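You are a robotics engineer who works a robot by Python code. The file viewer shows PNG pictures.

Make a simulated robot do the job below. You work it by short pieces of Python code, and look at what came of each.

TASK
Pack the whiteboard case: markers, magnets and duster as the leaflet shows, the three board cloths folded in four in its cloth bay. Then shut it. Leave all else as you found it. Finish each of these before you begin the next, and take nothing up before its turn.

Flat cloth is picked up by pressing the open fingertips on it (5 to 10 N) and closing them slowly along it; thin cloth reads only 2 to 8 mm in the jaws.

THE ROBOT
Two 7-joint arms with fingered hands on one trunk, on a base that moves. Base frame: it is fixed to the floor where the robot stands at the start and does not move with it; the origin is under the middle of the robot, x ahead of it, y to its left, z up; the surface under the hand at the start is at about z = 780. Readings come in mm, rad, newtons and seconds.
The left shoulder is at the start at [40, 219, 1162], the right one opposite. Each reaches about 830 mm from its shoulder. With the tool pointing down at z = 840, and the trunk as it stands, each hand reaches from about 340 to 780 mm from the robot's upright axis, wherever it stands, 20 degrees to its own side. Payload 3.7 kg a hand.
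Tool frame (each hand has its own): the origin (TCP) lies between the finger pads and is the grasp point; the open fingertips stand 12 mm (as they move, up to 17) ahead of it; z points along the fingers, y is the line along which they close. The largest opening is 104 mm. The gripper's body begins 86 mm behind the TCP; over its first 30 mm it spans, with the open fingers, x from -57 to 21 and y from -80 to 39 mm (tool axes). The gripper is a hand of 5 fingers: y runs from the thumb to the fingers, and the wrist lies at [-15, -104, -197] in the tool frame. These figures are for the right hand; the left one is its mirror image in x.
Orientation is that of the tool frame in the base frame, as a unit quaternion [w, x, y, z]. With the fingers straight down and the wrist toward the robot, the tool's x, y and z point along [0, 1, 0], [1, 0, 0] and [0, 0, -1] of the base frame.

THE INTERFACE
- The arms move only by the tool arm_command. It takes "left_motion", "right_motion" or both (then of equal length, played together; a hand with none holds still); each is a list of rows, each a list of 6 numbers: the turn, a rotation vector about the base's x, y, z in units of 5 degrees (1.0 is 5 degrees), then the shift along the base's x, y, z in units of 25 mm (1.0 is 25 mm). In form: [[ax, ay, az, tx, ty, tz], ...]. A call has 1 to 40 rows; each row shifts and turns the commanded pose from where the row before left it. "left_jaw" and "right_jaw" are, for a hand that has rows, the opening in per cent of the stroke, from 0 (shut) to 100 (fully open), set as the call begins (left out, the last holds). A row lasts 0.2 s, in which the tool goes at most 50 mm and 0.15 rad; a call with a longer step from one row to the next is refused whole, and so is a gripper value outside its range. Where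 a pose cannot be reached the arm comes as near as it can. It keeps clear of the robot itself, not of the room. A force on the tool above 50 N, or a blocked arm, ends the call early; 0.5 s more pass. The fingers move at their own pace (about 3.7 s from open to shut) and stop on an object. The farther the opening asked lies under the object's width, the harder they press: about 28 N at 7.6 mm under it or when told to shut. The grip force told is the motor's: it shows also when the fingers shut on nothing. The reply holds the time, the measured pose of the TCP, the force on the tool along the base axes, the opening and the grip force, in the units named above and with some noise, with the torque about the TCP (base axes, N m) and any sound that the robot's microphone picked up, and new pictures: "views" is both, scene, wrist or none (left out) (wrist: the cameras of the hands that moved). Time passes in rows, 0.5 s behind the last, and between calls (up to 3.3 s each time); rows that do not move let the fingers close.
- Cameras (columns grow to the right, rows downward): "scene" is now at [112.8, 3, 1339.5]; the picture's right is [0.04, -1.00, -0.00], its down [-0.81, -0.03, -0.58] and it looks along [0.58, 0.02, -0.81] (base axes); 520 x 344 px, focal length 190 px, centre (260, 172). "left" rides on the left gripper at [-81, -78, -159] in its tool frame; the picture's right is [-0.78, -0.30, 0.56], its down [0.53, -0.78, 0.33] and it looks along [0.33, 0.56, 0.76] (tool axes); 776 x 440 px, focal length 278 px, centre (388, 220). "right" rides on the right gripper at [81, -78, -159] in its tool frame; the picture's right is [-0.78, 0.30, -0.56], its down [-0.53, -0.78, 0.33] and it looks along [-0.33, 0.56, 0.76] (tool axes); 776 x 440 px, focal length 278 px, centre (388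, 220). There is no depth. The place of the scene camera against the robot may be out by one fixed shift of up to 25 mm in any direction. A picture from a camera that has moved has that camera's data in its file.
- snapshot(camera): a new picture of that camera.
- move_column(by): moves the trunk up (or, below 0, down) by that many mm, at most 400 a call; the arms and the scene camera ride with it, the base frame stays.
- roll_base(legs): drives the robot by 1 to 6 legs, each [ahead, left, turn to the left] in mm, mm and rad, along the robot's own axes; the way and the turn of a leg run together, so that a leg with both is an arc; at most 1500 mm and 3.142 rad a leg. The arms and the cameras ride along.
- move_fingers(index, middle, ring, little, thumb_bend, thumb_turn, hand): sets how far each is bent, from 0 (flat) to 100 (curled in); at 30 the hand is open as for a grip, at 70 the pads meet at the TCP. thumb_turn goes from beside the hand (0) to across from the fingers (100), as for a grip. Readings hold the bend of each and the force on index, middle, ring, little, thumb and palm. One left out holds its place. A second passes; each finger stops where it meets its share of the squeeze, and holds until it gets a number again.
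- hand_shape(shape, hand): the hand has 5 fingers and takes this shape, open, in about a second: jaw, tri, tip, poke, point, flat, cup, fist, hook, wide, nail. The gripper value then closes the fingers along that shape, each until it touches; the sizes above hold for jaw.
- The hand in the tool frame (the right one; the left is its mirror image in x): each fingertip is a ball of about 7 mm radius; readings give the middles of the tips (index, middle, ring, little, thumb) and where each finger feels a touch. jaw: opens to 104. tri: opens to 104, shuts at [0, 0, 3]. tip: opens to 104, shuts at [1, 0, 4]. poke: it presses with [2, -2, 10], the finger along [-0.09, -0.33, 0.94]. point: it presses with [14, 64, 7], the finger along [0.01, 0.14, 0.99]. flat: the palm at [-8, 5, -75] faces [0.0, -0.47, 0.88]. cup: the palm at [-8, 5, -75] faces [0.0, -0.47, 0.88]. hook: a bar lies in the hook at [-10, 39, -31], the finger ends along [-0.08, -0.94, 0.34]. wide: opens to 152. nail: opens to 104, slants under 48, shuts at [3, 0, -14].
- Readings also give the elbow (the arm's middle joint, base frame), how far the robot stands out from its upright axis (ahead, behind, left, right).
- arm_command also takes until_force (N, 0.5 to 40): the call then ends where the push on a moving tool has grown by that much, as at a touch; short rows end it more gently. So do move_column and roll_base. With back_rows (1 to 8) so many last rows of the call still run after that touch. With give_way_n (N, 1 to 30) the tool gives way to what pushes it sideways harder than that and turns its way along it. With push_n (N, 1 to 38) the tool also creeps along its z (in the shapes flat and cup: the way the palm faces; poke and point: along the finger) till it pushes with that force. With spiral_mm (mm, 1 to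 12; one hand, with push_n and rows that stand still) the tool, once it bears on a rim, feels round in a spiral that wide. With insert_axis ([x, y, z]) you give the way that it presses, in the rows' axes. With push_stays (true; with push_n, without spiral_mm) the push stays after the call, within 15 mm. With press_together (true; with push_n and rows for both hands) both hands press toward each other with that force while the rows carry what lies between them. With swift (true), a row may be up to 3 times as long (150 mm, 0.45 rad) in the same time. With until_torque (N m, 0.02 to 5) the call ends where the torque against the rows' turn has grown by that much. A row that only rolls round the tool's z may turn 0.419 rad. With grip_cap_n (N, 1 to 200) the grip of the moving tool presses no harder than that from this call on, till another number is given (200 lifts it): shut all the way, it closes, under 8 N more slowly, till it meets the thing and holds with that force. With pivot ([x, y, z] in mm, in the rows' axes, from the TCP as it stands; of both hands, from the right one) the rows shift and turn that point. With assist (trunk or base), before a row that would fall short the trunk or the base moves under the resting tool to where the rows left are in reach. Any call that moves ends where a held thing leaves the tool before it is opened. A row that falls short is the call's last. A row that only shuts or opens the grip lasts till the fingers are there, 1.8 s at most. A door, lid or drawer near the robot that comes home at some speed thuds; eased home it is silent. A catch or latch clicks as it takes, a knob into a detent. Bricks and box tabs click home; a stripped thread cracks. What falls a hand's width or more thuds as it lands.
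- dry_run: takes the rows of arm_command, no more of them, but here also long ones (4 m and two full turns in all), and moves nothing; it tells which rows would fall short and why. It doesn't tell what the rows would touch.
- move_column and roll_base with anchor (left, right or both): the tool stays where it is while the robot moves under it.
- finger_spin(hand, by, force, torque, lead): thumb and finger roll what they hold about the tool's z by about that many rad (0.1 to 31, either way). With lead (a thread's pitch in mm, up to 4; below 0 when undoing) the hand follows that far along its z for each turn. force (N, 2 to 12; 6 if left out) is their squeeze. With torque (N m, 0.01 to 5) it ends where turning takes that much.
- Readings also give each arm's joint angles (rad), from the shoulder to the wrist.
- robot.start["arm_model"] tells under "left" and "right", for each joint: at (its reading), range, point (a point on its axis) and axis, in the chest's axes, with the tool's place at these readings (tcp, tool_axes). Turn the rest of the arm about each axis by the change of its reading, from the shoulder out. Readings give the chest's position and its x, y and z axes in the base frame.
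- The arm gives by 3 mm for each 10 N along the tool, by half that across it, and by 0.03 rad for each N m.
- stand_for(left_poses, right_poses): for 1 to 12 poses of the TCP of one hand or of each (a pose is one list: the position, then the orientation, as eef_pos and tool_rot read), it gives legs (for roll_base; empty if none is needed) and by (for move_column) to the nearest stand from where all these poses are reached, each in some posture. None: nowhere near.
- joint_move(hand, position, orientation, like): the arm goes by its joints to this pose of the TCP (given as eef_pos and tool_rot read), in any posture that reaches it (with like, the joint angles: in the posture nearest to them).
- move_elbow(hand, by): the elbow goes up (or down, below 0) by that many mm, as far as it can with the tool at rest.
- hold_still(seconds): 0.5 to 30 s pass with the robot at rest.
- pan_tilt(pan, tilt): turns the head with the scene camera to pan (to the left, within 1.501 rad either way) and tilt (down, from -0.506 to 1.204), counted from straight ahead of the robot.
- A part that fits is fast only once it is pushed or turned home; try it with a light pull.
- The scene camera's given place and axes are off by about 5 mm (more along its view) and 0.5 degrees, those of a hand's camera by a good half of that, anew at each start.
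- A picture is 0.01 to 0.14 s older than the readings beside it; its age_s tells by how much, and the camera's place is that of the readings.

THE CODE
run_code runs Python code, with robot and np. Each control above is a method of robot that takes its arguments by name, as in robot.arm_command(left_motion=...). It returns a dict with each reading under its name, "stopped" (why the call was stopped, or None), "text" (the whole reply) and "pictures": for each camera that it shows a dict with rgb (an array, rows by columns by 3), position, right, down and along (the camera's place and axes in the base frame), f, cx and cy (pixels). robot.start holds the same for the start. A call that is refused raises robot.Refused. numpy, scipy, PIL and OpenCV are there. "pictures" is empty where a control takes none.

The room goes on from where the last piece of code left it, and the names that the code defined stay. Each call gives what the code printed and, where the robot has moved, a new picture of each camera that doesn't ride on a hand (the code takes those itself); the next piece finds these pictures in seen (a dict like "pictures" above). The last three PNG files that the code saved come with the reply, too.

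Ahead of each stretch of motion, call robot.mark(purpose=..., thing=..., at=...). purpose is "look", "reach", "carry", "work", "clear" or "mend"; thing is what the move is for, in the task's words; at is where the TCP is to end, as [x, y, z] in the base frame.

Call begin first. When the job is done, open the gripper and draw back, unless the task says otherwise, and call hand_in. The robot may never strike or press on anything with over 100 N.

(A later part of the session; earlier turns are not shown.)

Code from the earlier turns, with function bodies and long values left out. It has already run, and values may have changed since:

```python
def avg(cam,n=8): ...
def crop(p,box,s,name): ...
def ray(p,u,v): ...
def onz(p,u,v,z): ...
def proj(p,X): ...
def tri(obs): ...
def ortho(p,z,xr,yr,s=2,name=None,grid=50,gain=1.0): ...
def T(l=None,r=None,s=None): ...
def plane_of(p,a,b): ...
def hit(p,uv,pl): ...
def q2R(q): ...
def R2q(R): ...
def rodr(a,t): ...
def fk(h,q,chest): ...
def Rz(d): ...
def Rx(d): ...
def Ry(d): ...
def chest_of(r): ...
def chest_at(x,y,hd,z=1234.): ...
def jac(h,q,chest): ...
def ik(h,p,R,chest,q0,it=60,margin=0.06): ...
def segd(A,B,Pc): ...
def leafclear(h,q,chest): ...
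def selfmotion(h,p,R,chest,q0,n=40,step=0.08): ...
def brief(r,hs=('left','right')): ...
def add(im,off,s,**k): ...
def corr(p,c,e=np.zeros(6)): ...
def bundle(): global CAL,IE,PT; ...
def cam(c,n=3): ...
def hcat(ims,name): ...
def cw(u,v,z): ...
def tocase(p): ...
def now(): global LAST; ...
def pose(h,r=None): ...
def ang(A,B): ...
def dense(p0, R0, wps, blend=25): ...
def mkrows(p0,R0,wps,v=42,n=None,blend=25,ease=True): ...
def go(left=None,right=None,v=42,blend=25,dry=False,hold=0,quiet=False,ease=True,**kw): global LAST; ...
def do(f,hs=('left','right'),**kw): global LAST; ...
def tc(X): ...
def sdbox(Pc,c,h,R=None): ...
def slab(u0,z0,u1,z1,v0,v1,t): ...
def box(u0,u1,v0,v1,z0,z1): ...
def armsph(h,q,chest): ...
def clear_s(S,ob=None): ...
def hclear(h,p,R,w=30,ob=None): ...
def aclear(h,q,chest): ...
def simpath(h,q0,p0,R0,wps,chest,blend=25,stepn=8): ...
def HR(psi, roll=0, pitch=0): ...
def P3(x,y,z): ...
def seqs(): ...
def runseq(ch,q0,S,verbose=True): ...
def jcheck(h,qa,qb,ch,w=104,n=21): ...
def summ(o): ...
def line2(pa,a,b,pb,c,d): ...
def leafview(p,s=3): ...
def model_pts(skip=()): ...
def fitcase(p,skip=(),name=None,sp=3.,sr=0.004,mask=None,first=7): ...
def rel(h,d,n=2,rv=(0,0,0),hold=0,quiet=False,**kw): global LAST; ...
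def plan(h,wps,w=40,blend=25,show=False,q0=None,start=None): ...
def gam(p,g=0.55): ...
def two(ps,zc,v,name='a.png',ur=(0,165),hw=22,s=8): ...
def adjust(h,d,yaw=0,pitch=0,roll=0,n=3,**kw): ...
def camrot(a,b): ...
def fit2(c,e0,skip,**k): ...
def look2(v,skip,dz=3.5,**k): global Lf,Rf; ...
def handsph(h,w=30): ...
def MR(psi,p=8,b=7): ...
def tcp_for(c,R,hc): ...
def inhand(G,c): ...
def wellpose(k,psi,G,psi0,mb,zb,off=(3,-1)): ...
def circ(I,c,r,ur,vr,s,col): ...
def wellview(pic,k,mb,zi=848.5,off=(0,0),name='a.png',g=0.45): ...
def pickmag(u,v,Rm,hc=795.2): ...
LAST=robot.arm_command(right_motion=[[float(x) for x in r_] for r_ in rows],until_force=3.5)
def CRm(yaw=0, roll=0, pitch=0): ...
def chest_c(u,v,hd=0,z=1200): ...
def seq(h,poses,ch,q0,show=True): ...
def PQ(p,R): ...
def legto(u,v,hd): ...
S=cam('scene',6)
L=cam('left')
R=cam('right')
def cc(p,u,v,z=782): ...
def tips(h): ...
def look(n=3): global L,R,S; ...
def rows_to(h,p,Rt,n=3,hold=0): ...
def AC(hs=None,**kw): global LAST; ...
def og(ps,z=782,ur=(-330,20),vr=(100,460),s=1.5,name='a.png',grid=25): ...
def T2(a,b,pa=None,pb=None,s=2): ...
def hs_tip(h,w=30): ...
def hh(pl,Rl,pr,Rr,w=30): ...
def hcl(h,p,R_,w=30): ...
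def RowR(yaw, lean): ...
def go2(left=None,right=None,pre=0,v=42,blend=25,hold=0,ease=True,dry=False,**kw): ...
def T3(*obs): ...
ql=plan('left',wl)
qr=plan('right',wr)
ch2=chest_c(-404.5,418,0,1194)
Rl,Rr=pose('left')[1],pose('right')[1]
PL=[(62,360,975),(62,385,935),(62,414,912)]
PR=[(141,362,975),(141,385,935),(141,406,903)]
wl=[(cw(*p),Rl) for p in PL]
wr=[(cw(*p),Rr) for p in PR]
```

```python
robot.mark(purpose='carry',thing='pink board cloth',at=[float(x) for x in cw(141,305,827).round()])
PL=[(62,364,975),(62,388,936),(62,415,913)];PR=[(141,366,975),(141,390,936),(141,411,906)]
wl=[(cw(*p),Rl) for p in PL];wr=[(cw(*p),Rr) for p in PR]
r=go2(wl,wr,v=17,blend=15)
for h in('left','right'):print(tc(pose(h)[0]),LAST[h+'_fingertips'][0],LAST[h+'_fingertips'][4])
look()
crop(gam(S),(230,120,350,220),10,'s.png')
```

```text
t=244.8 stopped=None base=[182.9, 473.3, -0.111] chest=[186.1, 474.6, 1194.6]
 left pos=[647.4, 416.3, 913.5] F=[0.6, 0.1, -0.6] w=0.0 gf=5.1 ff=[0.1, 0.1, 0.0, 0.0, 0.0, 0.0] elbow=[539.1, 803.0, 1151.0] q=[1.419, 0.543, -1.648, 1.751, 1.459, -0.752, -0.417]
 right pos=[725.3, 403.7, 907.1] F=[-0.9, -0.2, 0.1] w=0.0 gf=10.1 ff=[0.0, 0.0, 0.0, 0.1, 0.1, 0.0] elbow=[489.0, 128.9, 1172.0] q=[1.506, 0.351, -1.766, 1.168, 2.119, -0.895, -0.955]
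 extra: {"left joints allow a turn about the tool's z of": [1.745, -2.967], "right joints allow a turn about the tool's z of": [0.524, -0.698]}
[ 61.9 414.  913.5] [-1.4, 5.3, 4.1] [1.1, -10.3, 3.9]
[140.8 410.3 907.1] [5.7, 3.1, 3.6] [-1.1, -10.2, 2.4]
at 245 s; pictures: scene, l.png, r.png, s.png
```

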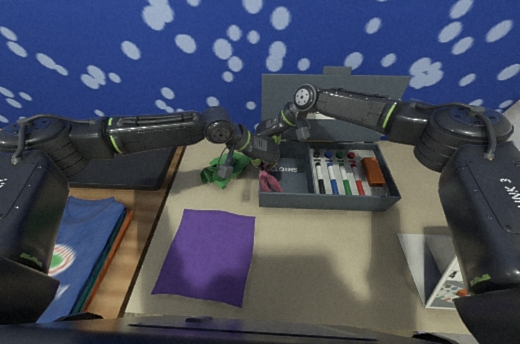

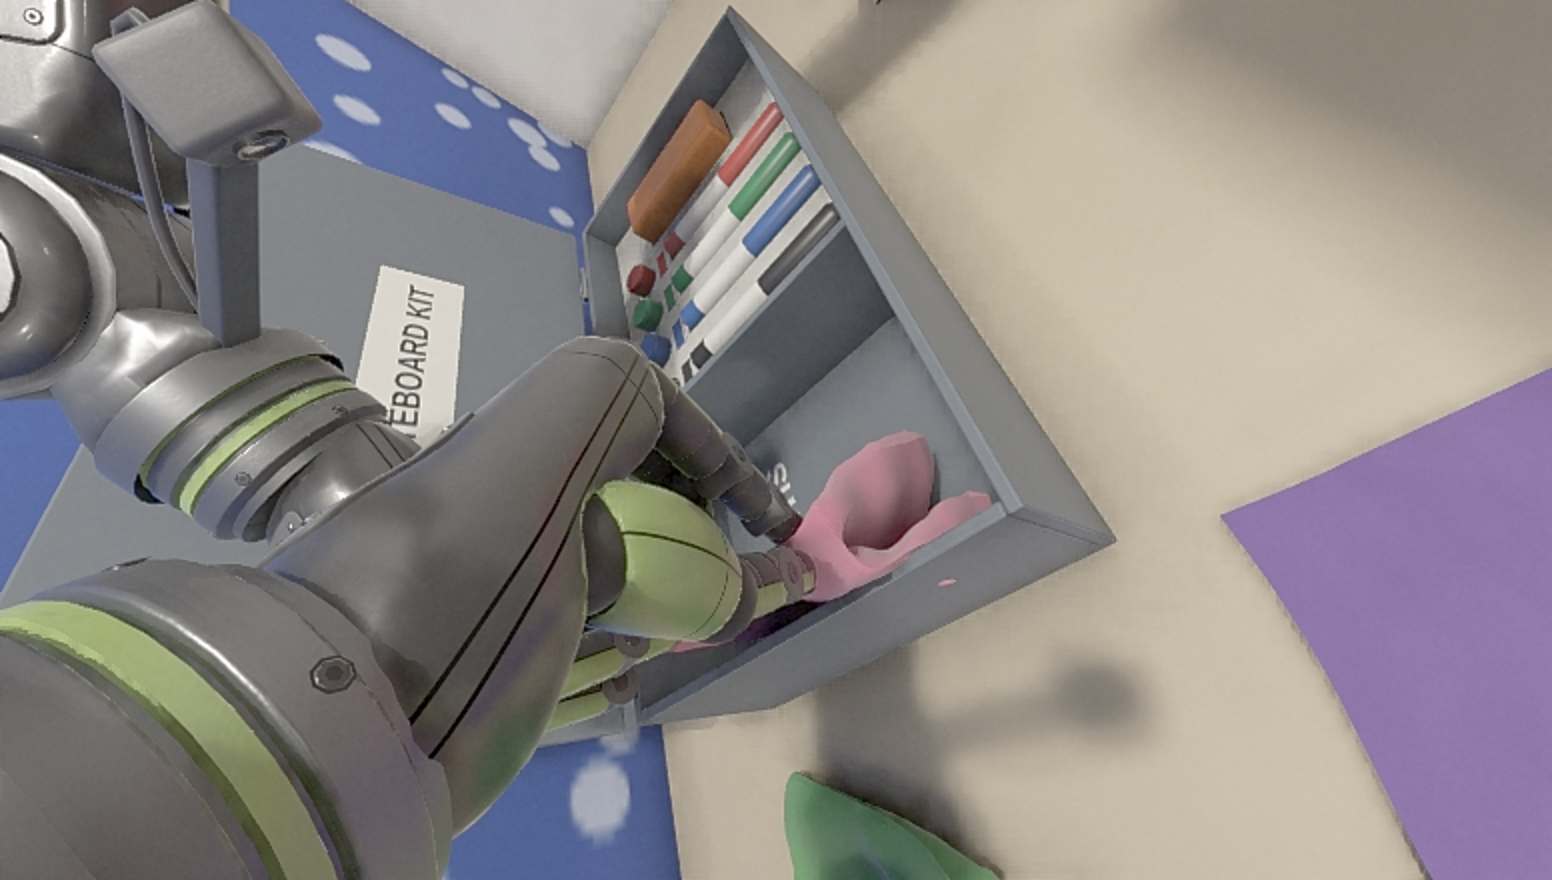

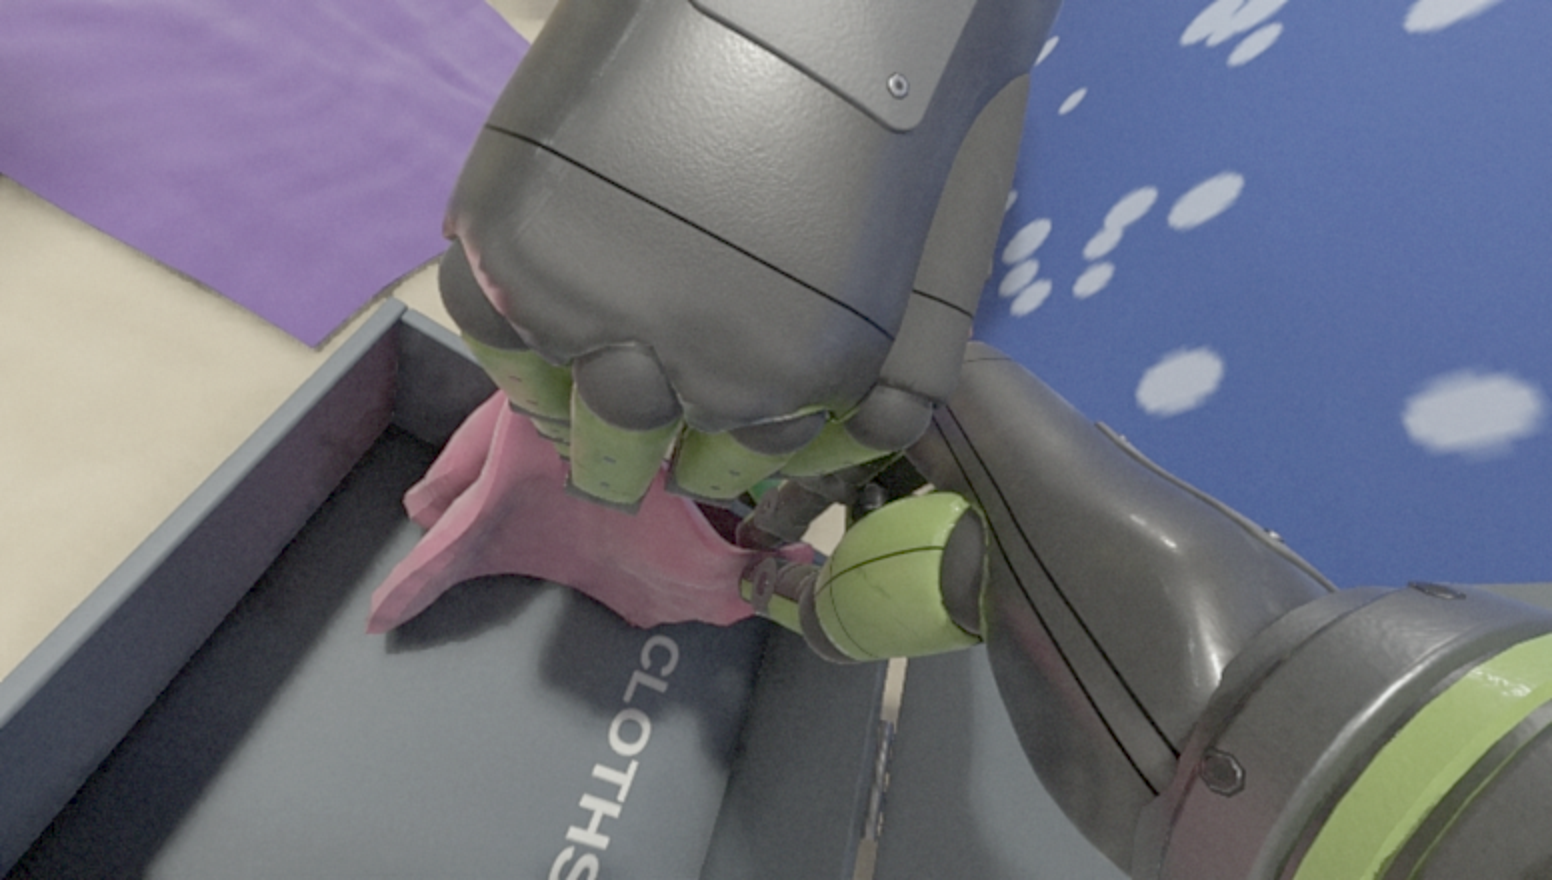

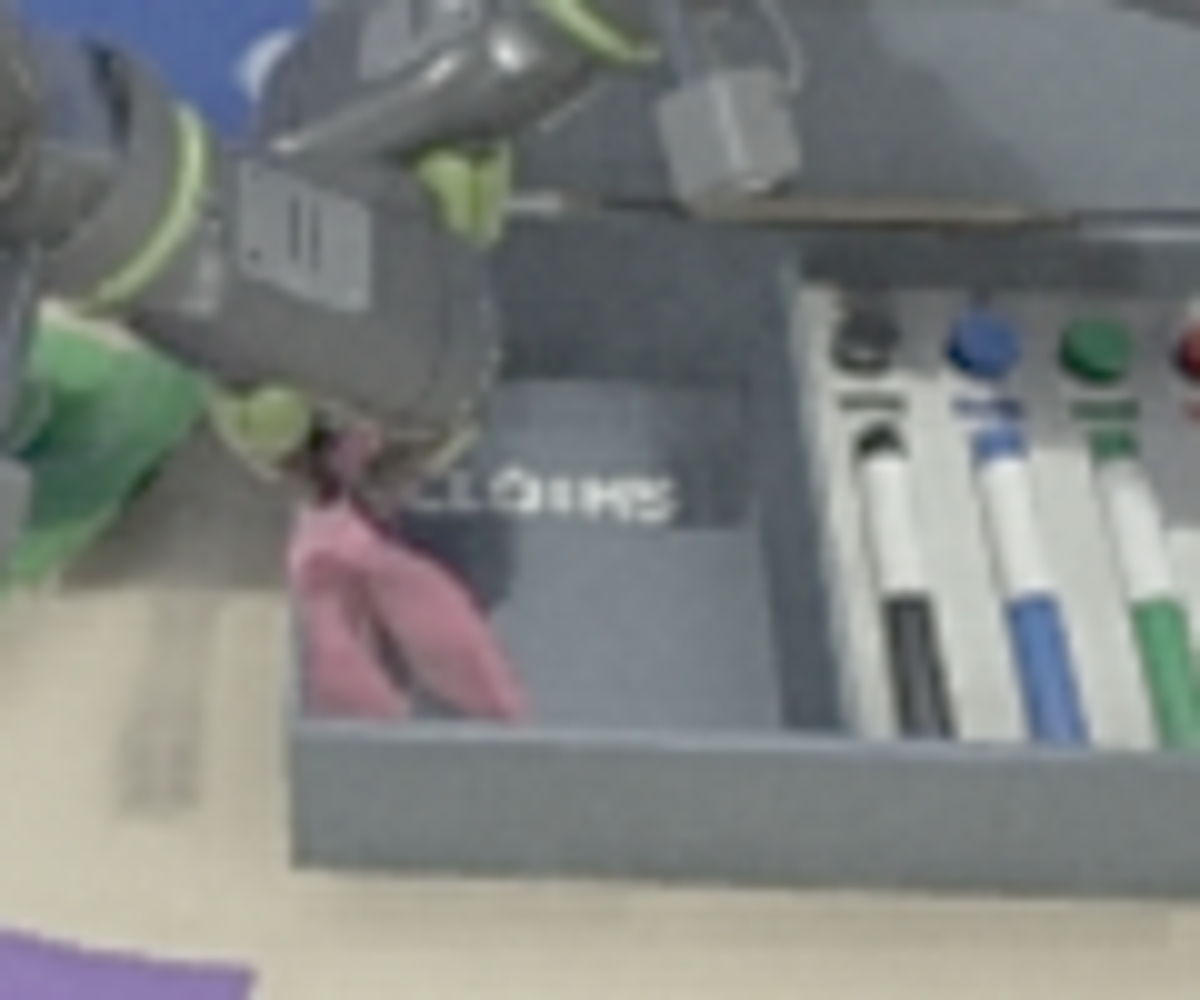

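```python
PL=[(62,400,902),(62,362,898),(62,345,892)];PR=[(141,392,890),(140,360,874),(139,342,866)]
wl=[(cw(*p),Rl) for p in PL];wr=[(cw(*p),Rr) for p in PR]
print([hh(*a,*b,0) for a,b in zip(wl,wr)])
r=go2(wl,wr,v=14,blend=12)
for h in('left','right'):print(tc(pose(h)[0]),LAST[h+'_fingertips'][0],LAST[h+'_fingertips'][4])
look()
crop(gam(S),(230,120,350,220),10,'s.png')
```

```text
[(15.8, 9, 4), (12.2, 9, 2), (11.1, 9, 2)]
t=247.3 stopped=None base=[182.9, 473.3, -0.111] chest=[186.1, 474.1, 1194.3]
 left pos=[640.1, 347.0, 891.6] F=[1.4, 0.1, -1.2] w=0.0 gf=7.7 ff=[0.0, 0.1, 0.0, 0.0, 0.0, 0.1] elbow=[554.1, 739.9, 1133.0] q=[1.374, 0.333, -1.658, 1.613, 1.347, -0.738, -0.302]
 right pos=[715.2, 335.5, 865.9] F=[-1.6, 0.0, 0.8] w=0.0 gf=10.2 ff=[0.0, 0.0, 0.0, 0.0, 0.0, 0.0] elbow=[465.9, 89.0, 1149.1] q=[1.422, 0.492, -1.758, 1.183, 2.142, -0.897, -1.117]
 extra: {"left joints allow a turn about the tool's z of": [1.92, -2.094], "right joints allow a turn about the tool's z of": [0.524, -0.873]}
[ 62.5 344.3 891.6] [-0.4, 5.3, 3.6] [1.2, -10.1, 3.3]
[138.4 341.4 865.9] [5.7, 3.1, 3.6] [-1.1, -10.2, 2.4]
at 248 s; pictures: scene, l.png, r.png, s.png
```

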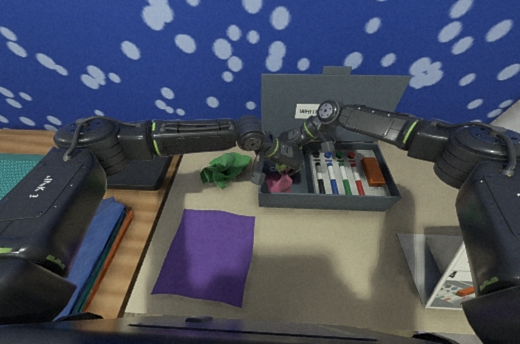

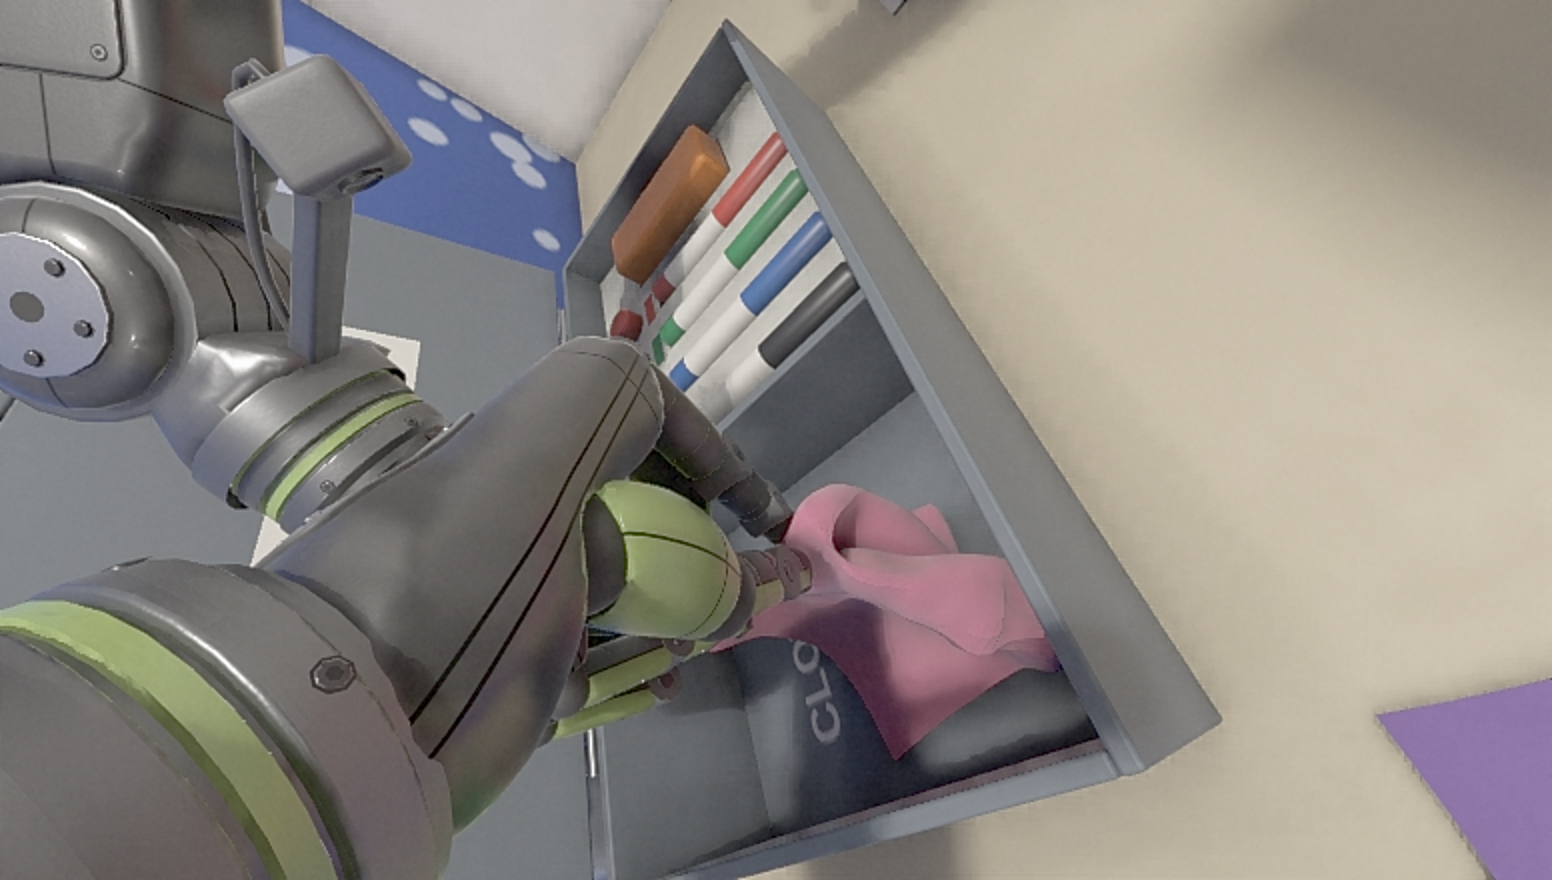

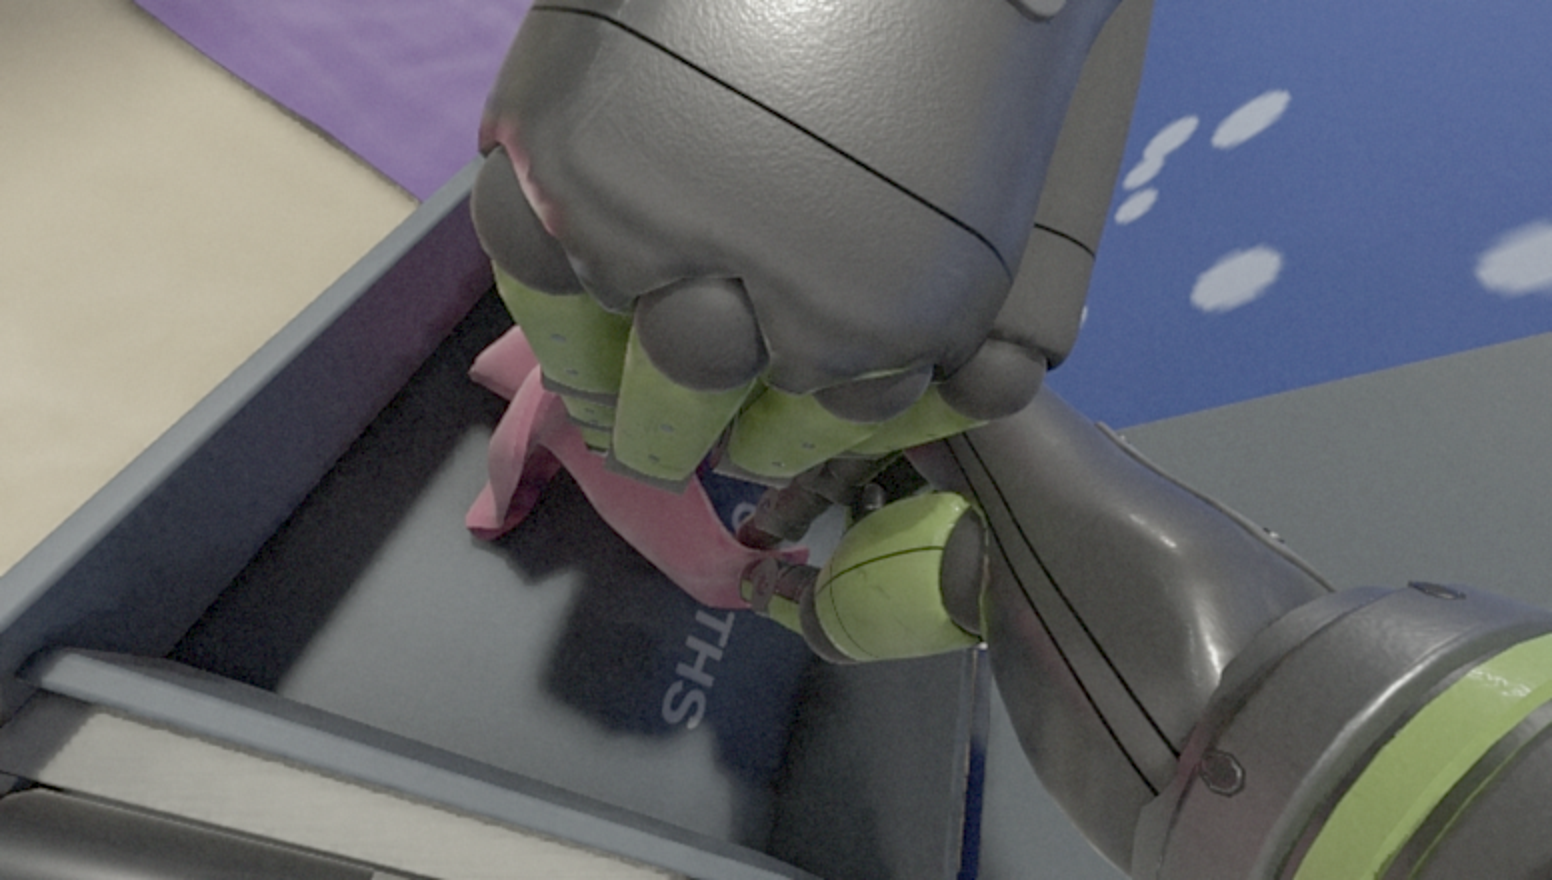

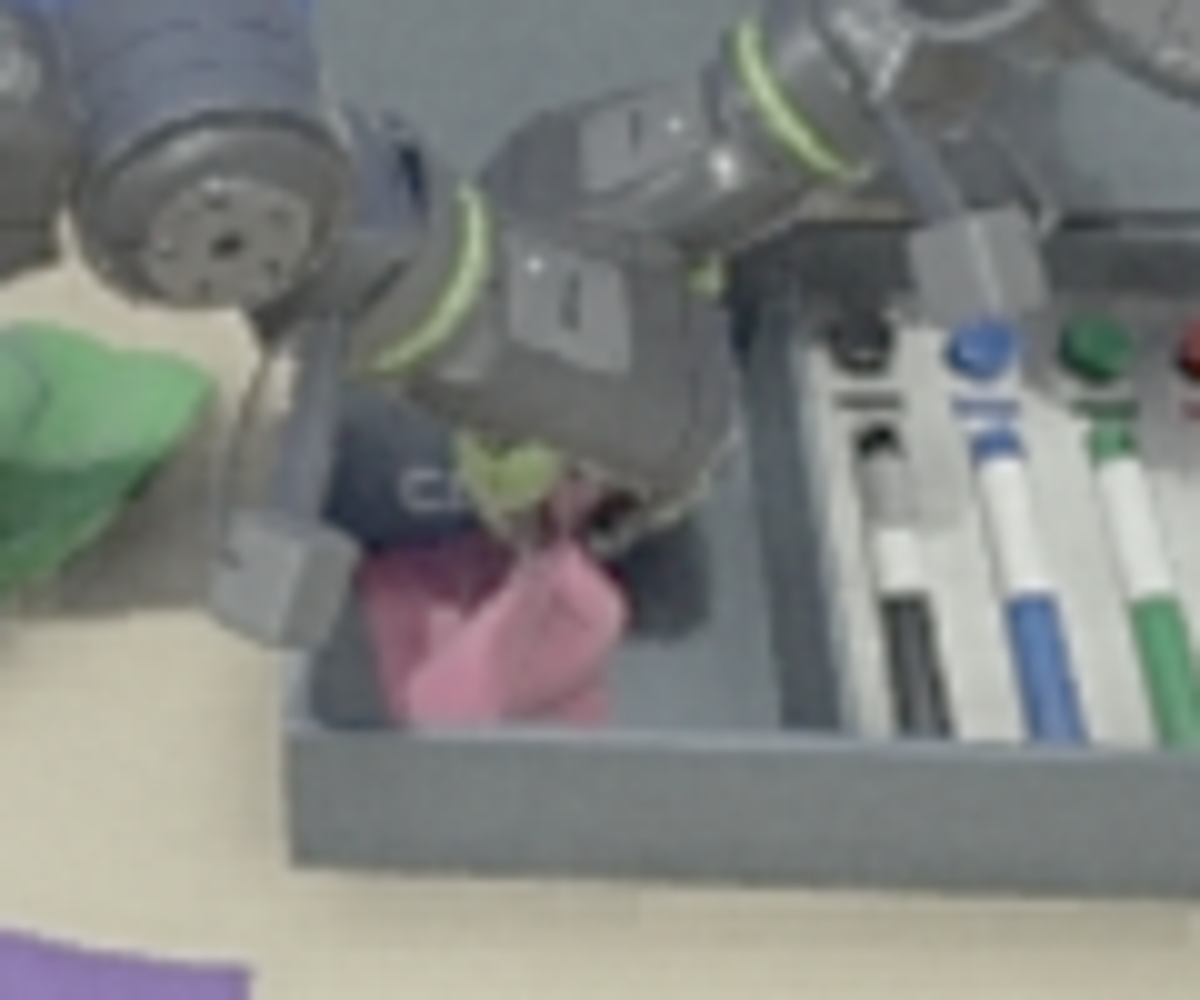

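```python
print(T2((936,507),(470,528)),cc(R,485/2,537/2,786),cc(L,897/2,758/2,788),cc(L,1056/2,668/2,795),cc(R,471/2,373/2,790))
crop(gam(L),(340,220,560,400),6,'a.png');crop(gam(R),(200,140,420,320),6,'b.png')
```

```text
(array([ 50.9, 321.7, 789.1]), [2.0, 2.0]) [ 58.9 322.9 786. ] [120.1 412.1 788. ] [ 31.7 402.5 795. ] [ 20.8 378.2 790. ]
at 248 s; pictures: a.png, b.png
```

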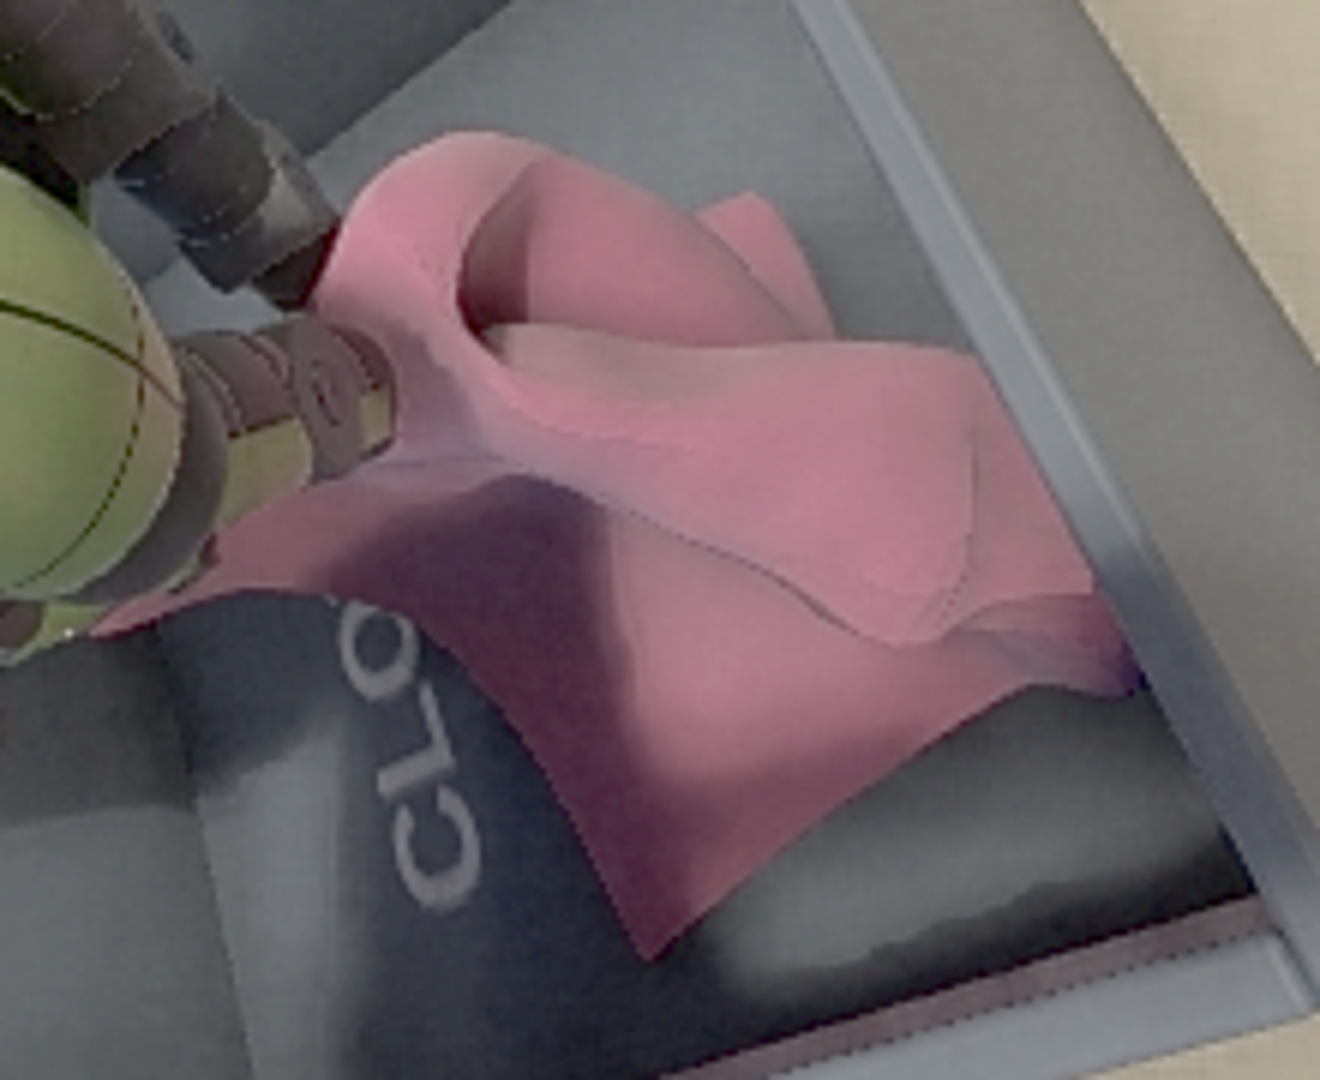

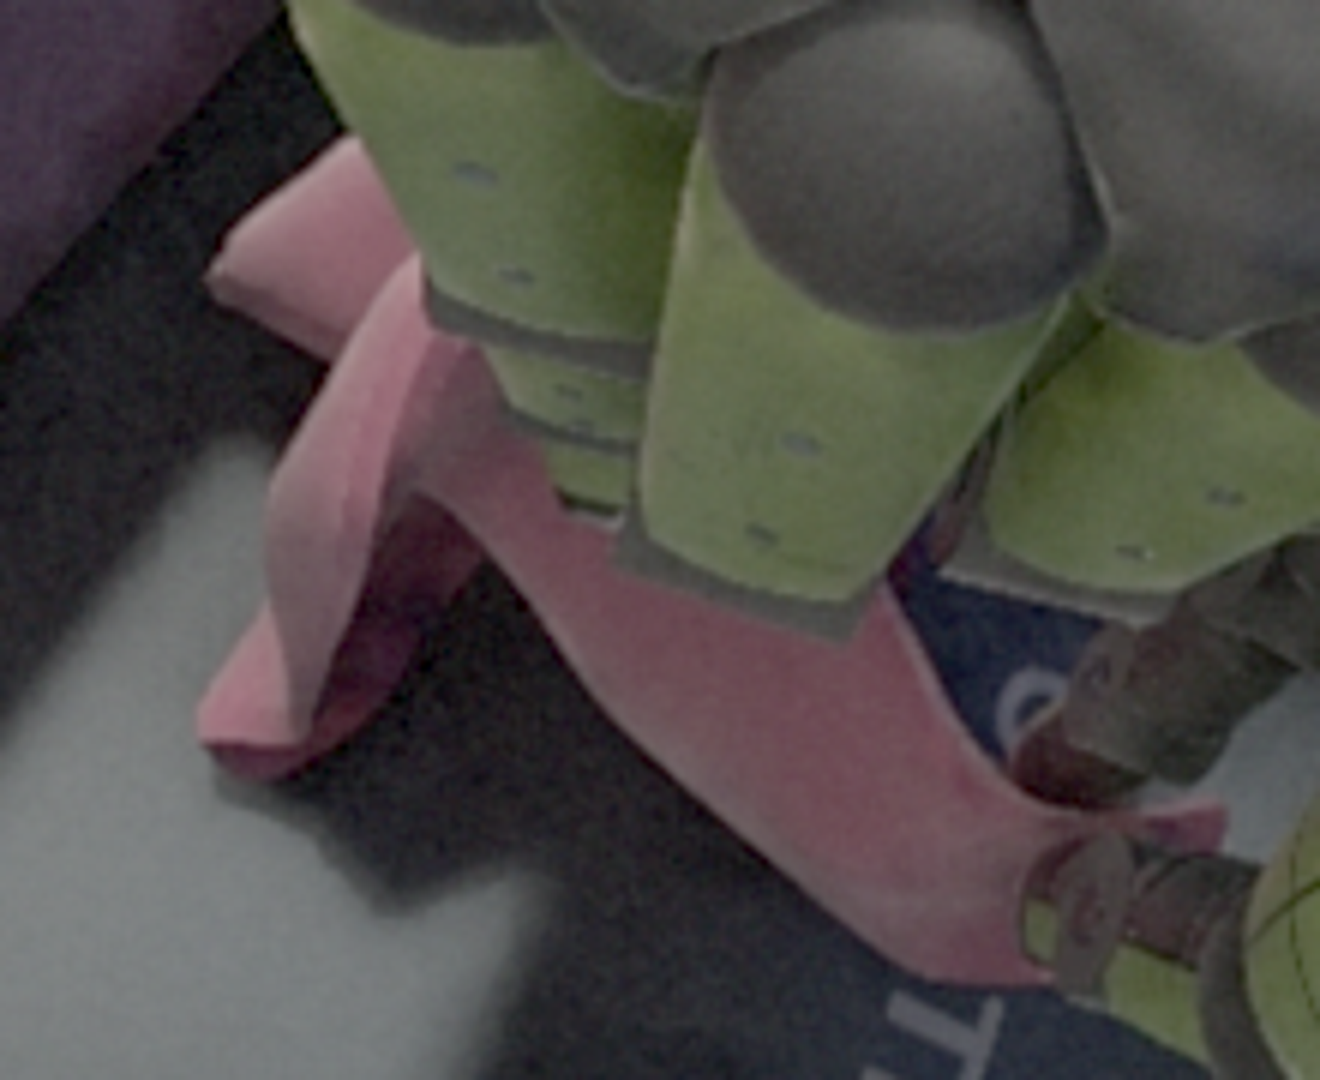

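```python
robot.mark(purpose='mend',thing='pink board cloth',at=[float(x) for x in cw(141,503,972).round()])
P=[(352,925),(362,1008),(500,1008),(505,972)]
wl=[(cw(62,v,z),Rl) for v,z in P];wr=[(cw(141,v+1,z-(12 if i==0 else 0)),Rr) for i,(v,z) in enumerate(P)]
plan('left',wl);plan('right',wr);go2(wl,wr,v=24,blend=22,dry=True)
r=go2(wl,wr,v=24,blend=22)
for h in('left','right'):print(tc(pose(h)[0]),LAST[h+'_fingertips'][0],LAST[h+'_fingertips'][4])
look()
crop(gam(S),(190,110,350,220),8,'s.png')
```

```text
left fail 0 arm (166.0, 'lwall', 19) hand (43.7, 'front', 18) @0/31 lim 0.66 j4 jump 0.03 min|q6| 0.74 q [1.46, 0.8, -1.52, 1.85, 1.67, -0.9, -0.64] elbow [ 503.  875. 1169.]
right fail 0 arm (57.8, 'lid', 19) hand (30.8, 'lwall', 15) @0/33 lim 0.51 j2 jump 0.03 min|q6| 0.90 q [1.61, 0.11, -1.75, 1.0, 2.15, -0.95, -0.82] elbow [ 513.  204. 1203.]
15 every row is in reach
left fingertips at the last pose, as now bent (base frame): [[657.0, 503.0, 967.0], [653.0, 512.0, 1030.0], [668.0, 512.0, 1041.0], [679.0, 513.0, 1048.0], [661.0, 517.0, 968.0]]
right fingertips at the last pose, as now bent (base frame): [[731.0, 503.0, 967.0], [744.0, 496.0, 1031.0], [760.0, 491.0, 1038.0], [772.0, 488.0, 1042.0], [736.0, 489.0, 968.0]]
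t=251.6 stopped=None base=[182.9, 473.3, -0.111] chest=[186.1, 475.6, 1195.3]
 left pos=[657.5, 508.1, 972.3] F=[0.4, 0.3, -0.4] w=0.0 gf=4.5 ff=[0.0, 0.1, 0.0, 0.0, 0.0, 0.0] elbow=[501.9, 876.2, 1173.2] q=[1.471, 0.805, -1.527, 1.859, 1.672, -0.901, -0.627]
 right pos=[736.5, 499.8, 971.5] F=[-0.7, -0.3, 0.1] w=0.0 gf=10.1 ff=[0.0, 0.0, 0.0, 0.0, 0.0, 0.0] elbow=[511.0, 202.0, 1204.0] q=[1.607, 0.112, -1.742, 1.016, 2.145, -0.951, -0.82]
 extra: {"left joints allow a turn about the tool's z of": [1.571, -2.967], "right joints allow a turn about the tool's z of": [1.396, -0.524]}
[ 61.6 506.3 972.3] [-0.6, 5.4, 4.8] [1.2, -10.1, 3.3]
[141.  507.  971.5] [5.7, 3.1, 3.6] [-2.5, -8.5, 2.8]
at 252 s; pictures: scene, l.png, r.png, s.png
```

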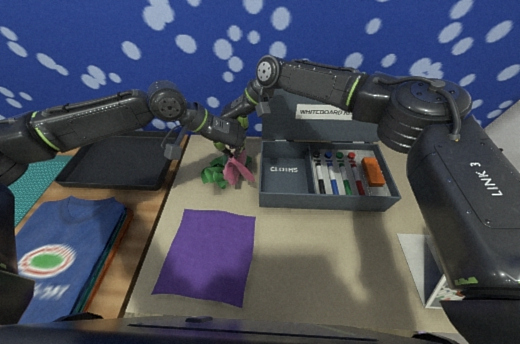

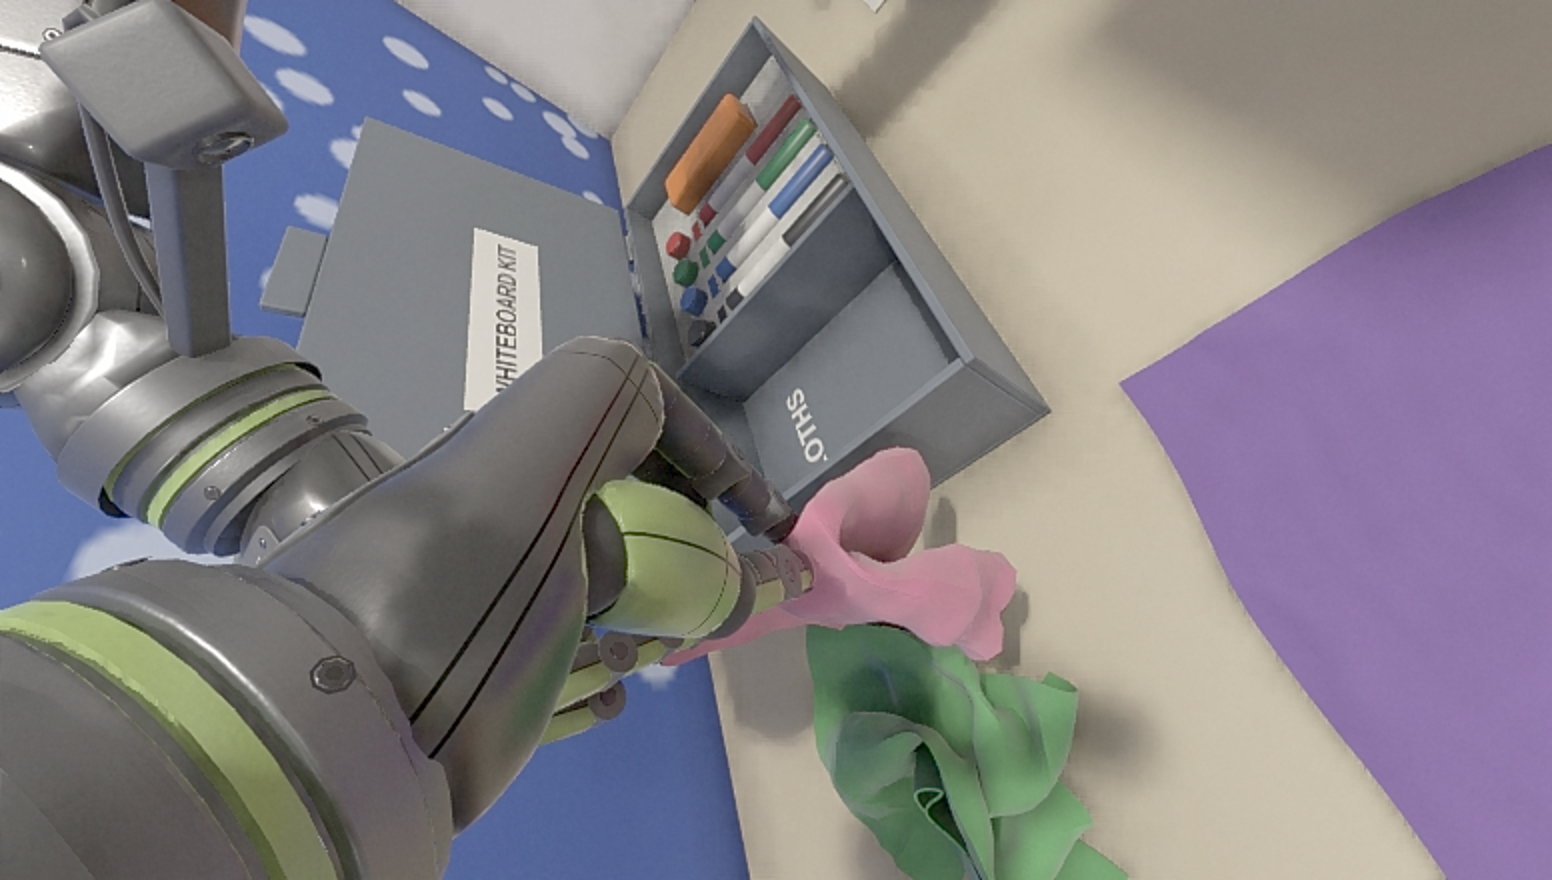

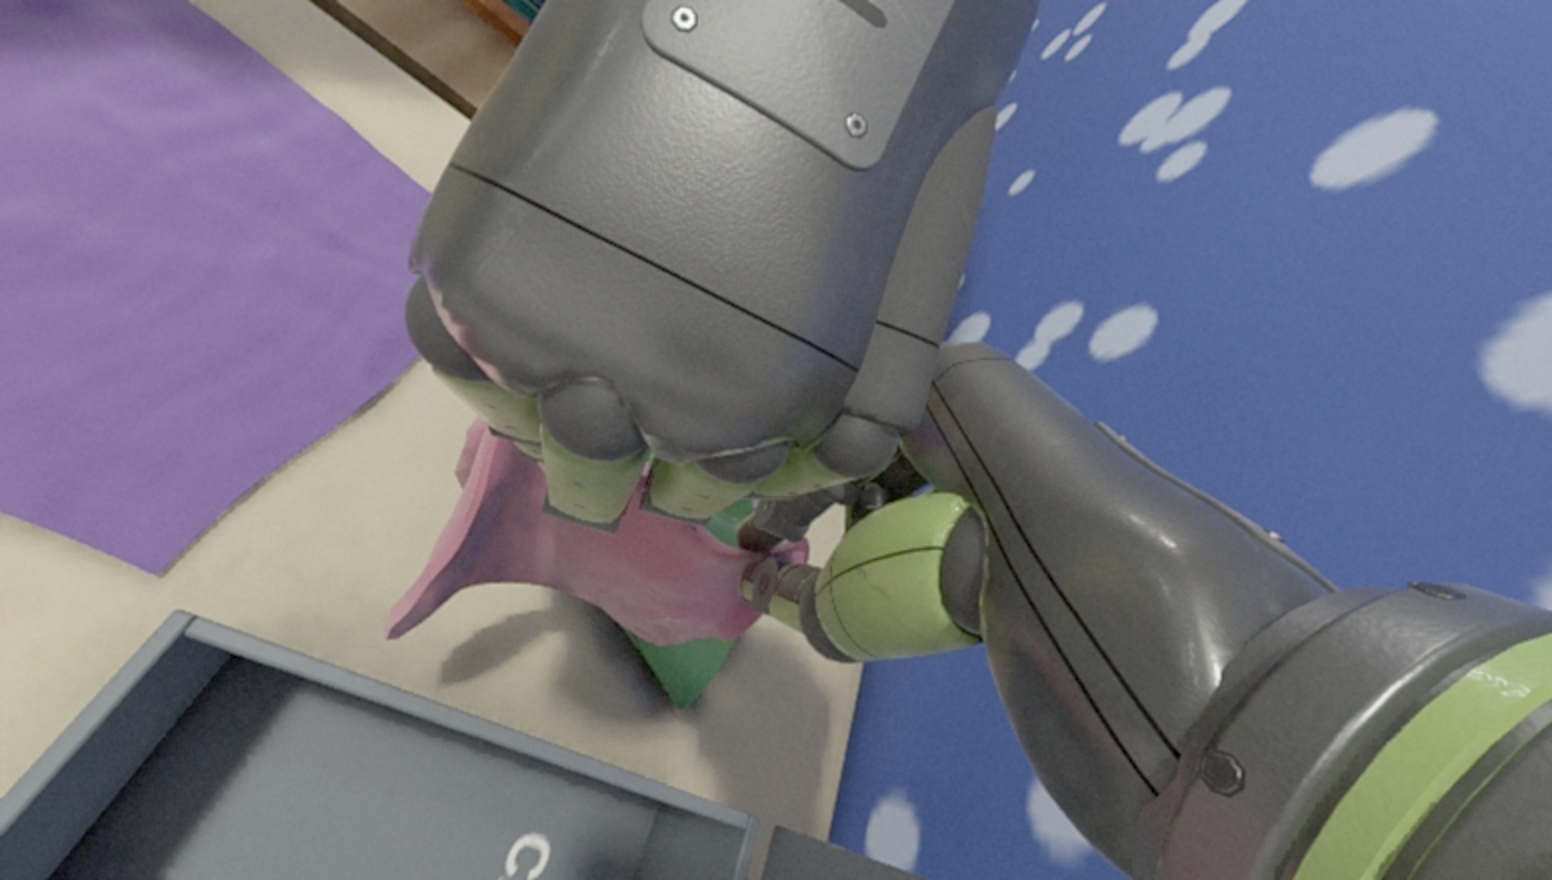

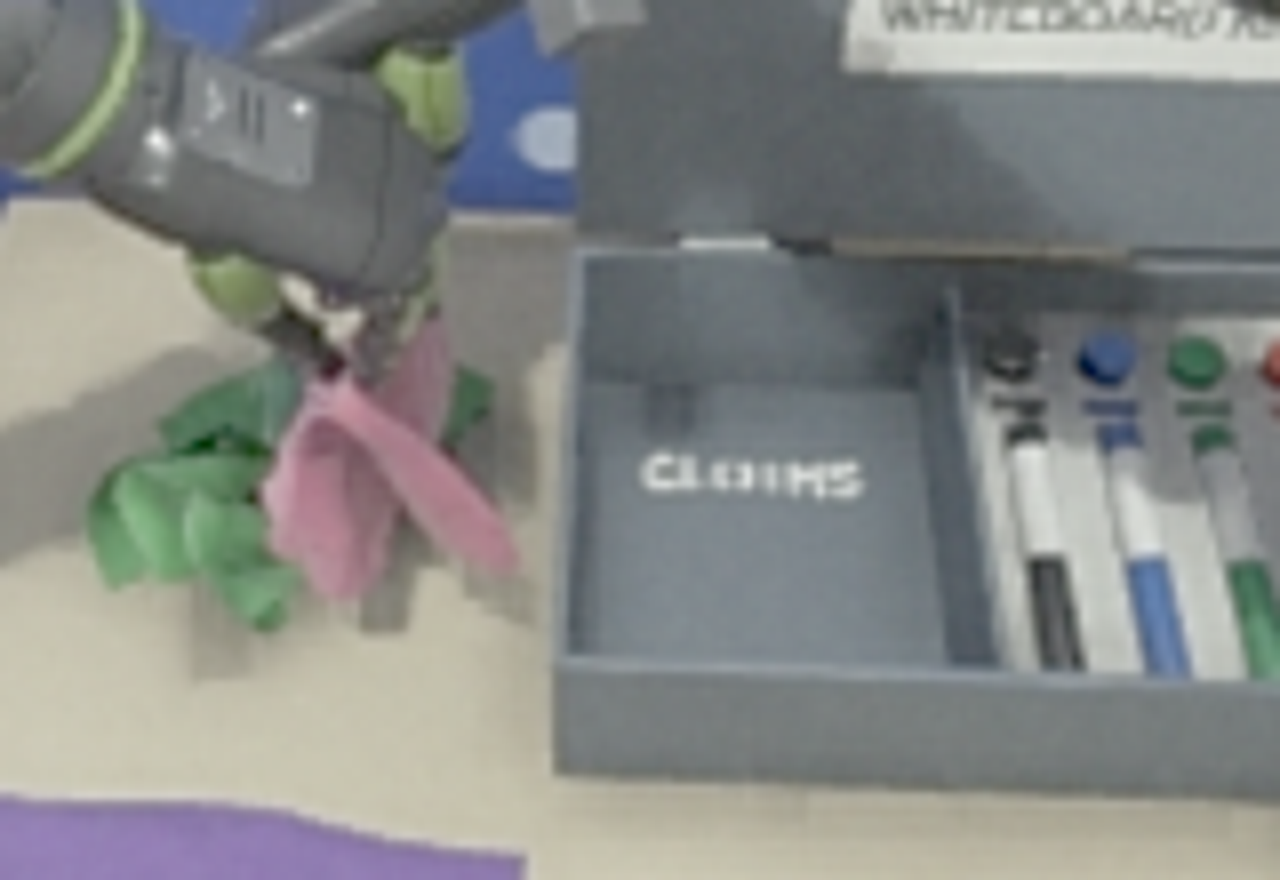

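```python
robot.mark(purpose='carry',thing='pink board cloth',at=[float(x) for x in cw(141,306,828).round()])
P=[(492,942),(430,920),(385,896),(352,858)]
wl=[(cw(62,v,z),Rl) for v,z in P];wr=[(cw(141,v+1,z),Rr) for v,z in P]
r=go2(wl,wr,v=17,blend=20)
for h in('left','right'):print(tc(pose(h)[0]),LAST[h+'_fingertips'][0],LAST[h+'_fingertips'][4])
look()
crop(gam(S),(220,120,350,220),9,'s.png')
```

```text
t=255.8 stopped=None base=[182.9, 473.3, -0.111] chest=[185.9, 473.9, 1194.8]
 left pos=[640.6, 354.3, 857.5] F=[0.3, 0.3, -0.1] w=0.0 gf=4.2 ff=[0.0, 0.0, 0.0, 0.1, 0.0, 0.0] elbow=[547.1, 744.2, 1109.2] q=[1.29, 0.346, -1.658, 1.588, 1.286, -0.702, -0.337]
 right pos=[718.8, 346.2, 857.7] F=[-0.7, -0.7, 0.1] w=0.0 gf=9.9 ff=[0.0, 0.1, 0.0, 0.0, 0.0, 0.0] elbow=[472.0, 100.1, 1144.0] q=[1.407, 0.454, -1.759, 1.145, 2.136, -0.89, -1.122]
 extra: {"left joints allow a turn about the tool's z of": [1.571, -2.269], "right joints allow a turn about the tool's z of": [0.524, -0.698]}
[ 62.2 351.6 857.5] [-0.6, 5.4, 4.8] [1.2, -10.1, 3.3]
[140.8 352.4 857.7] [5.7, 3.1, 3.6] [-2.5, -8.5, 2.8]
at 256 s; pictures: scene, l.png, r.png, s.png
```

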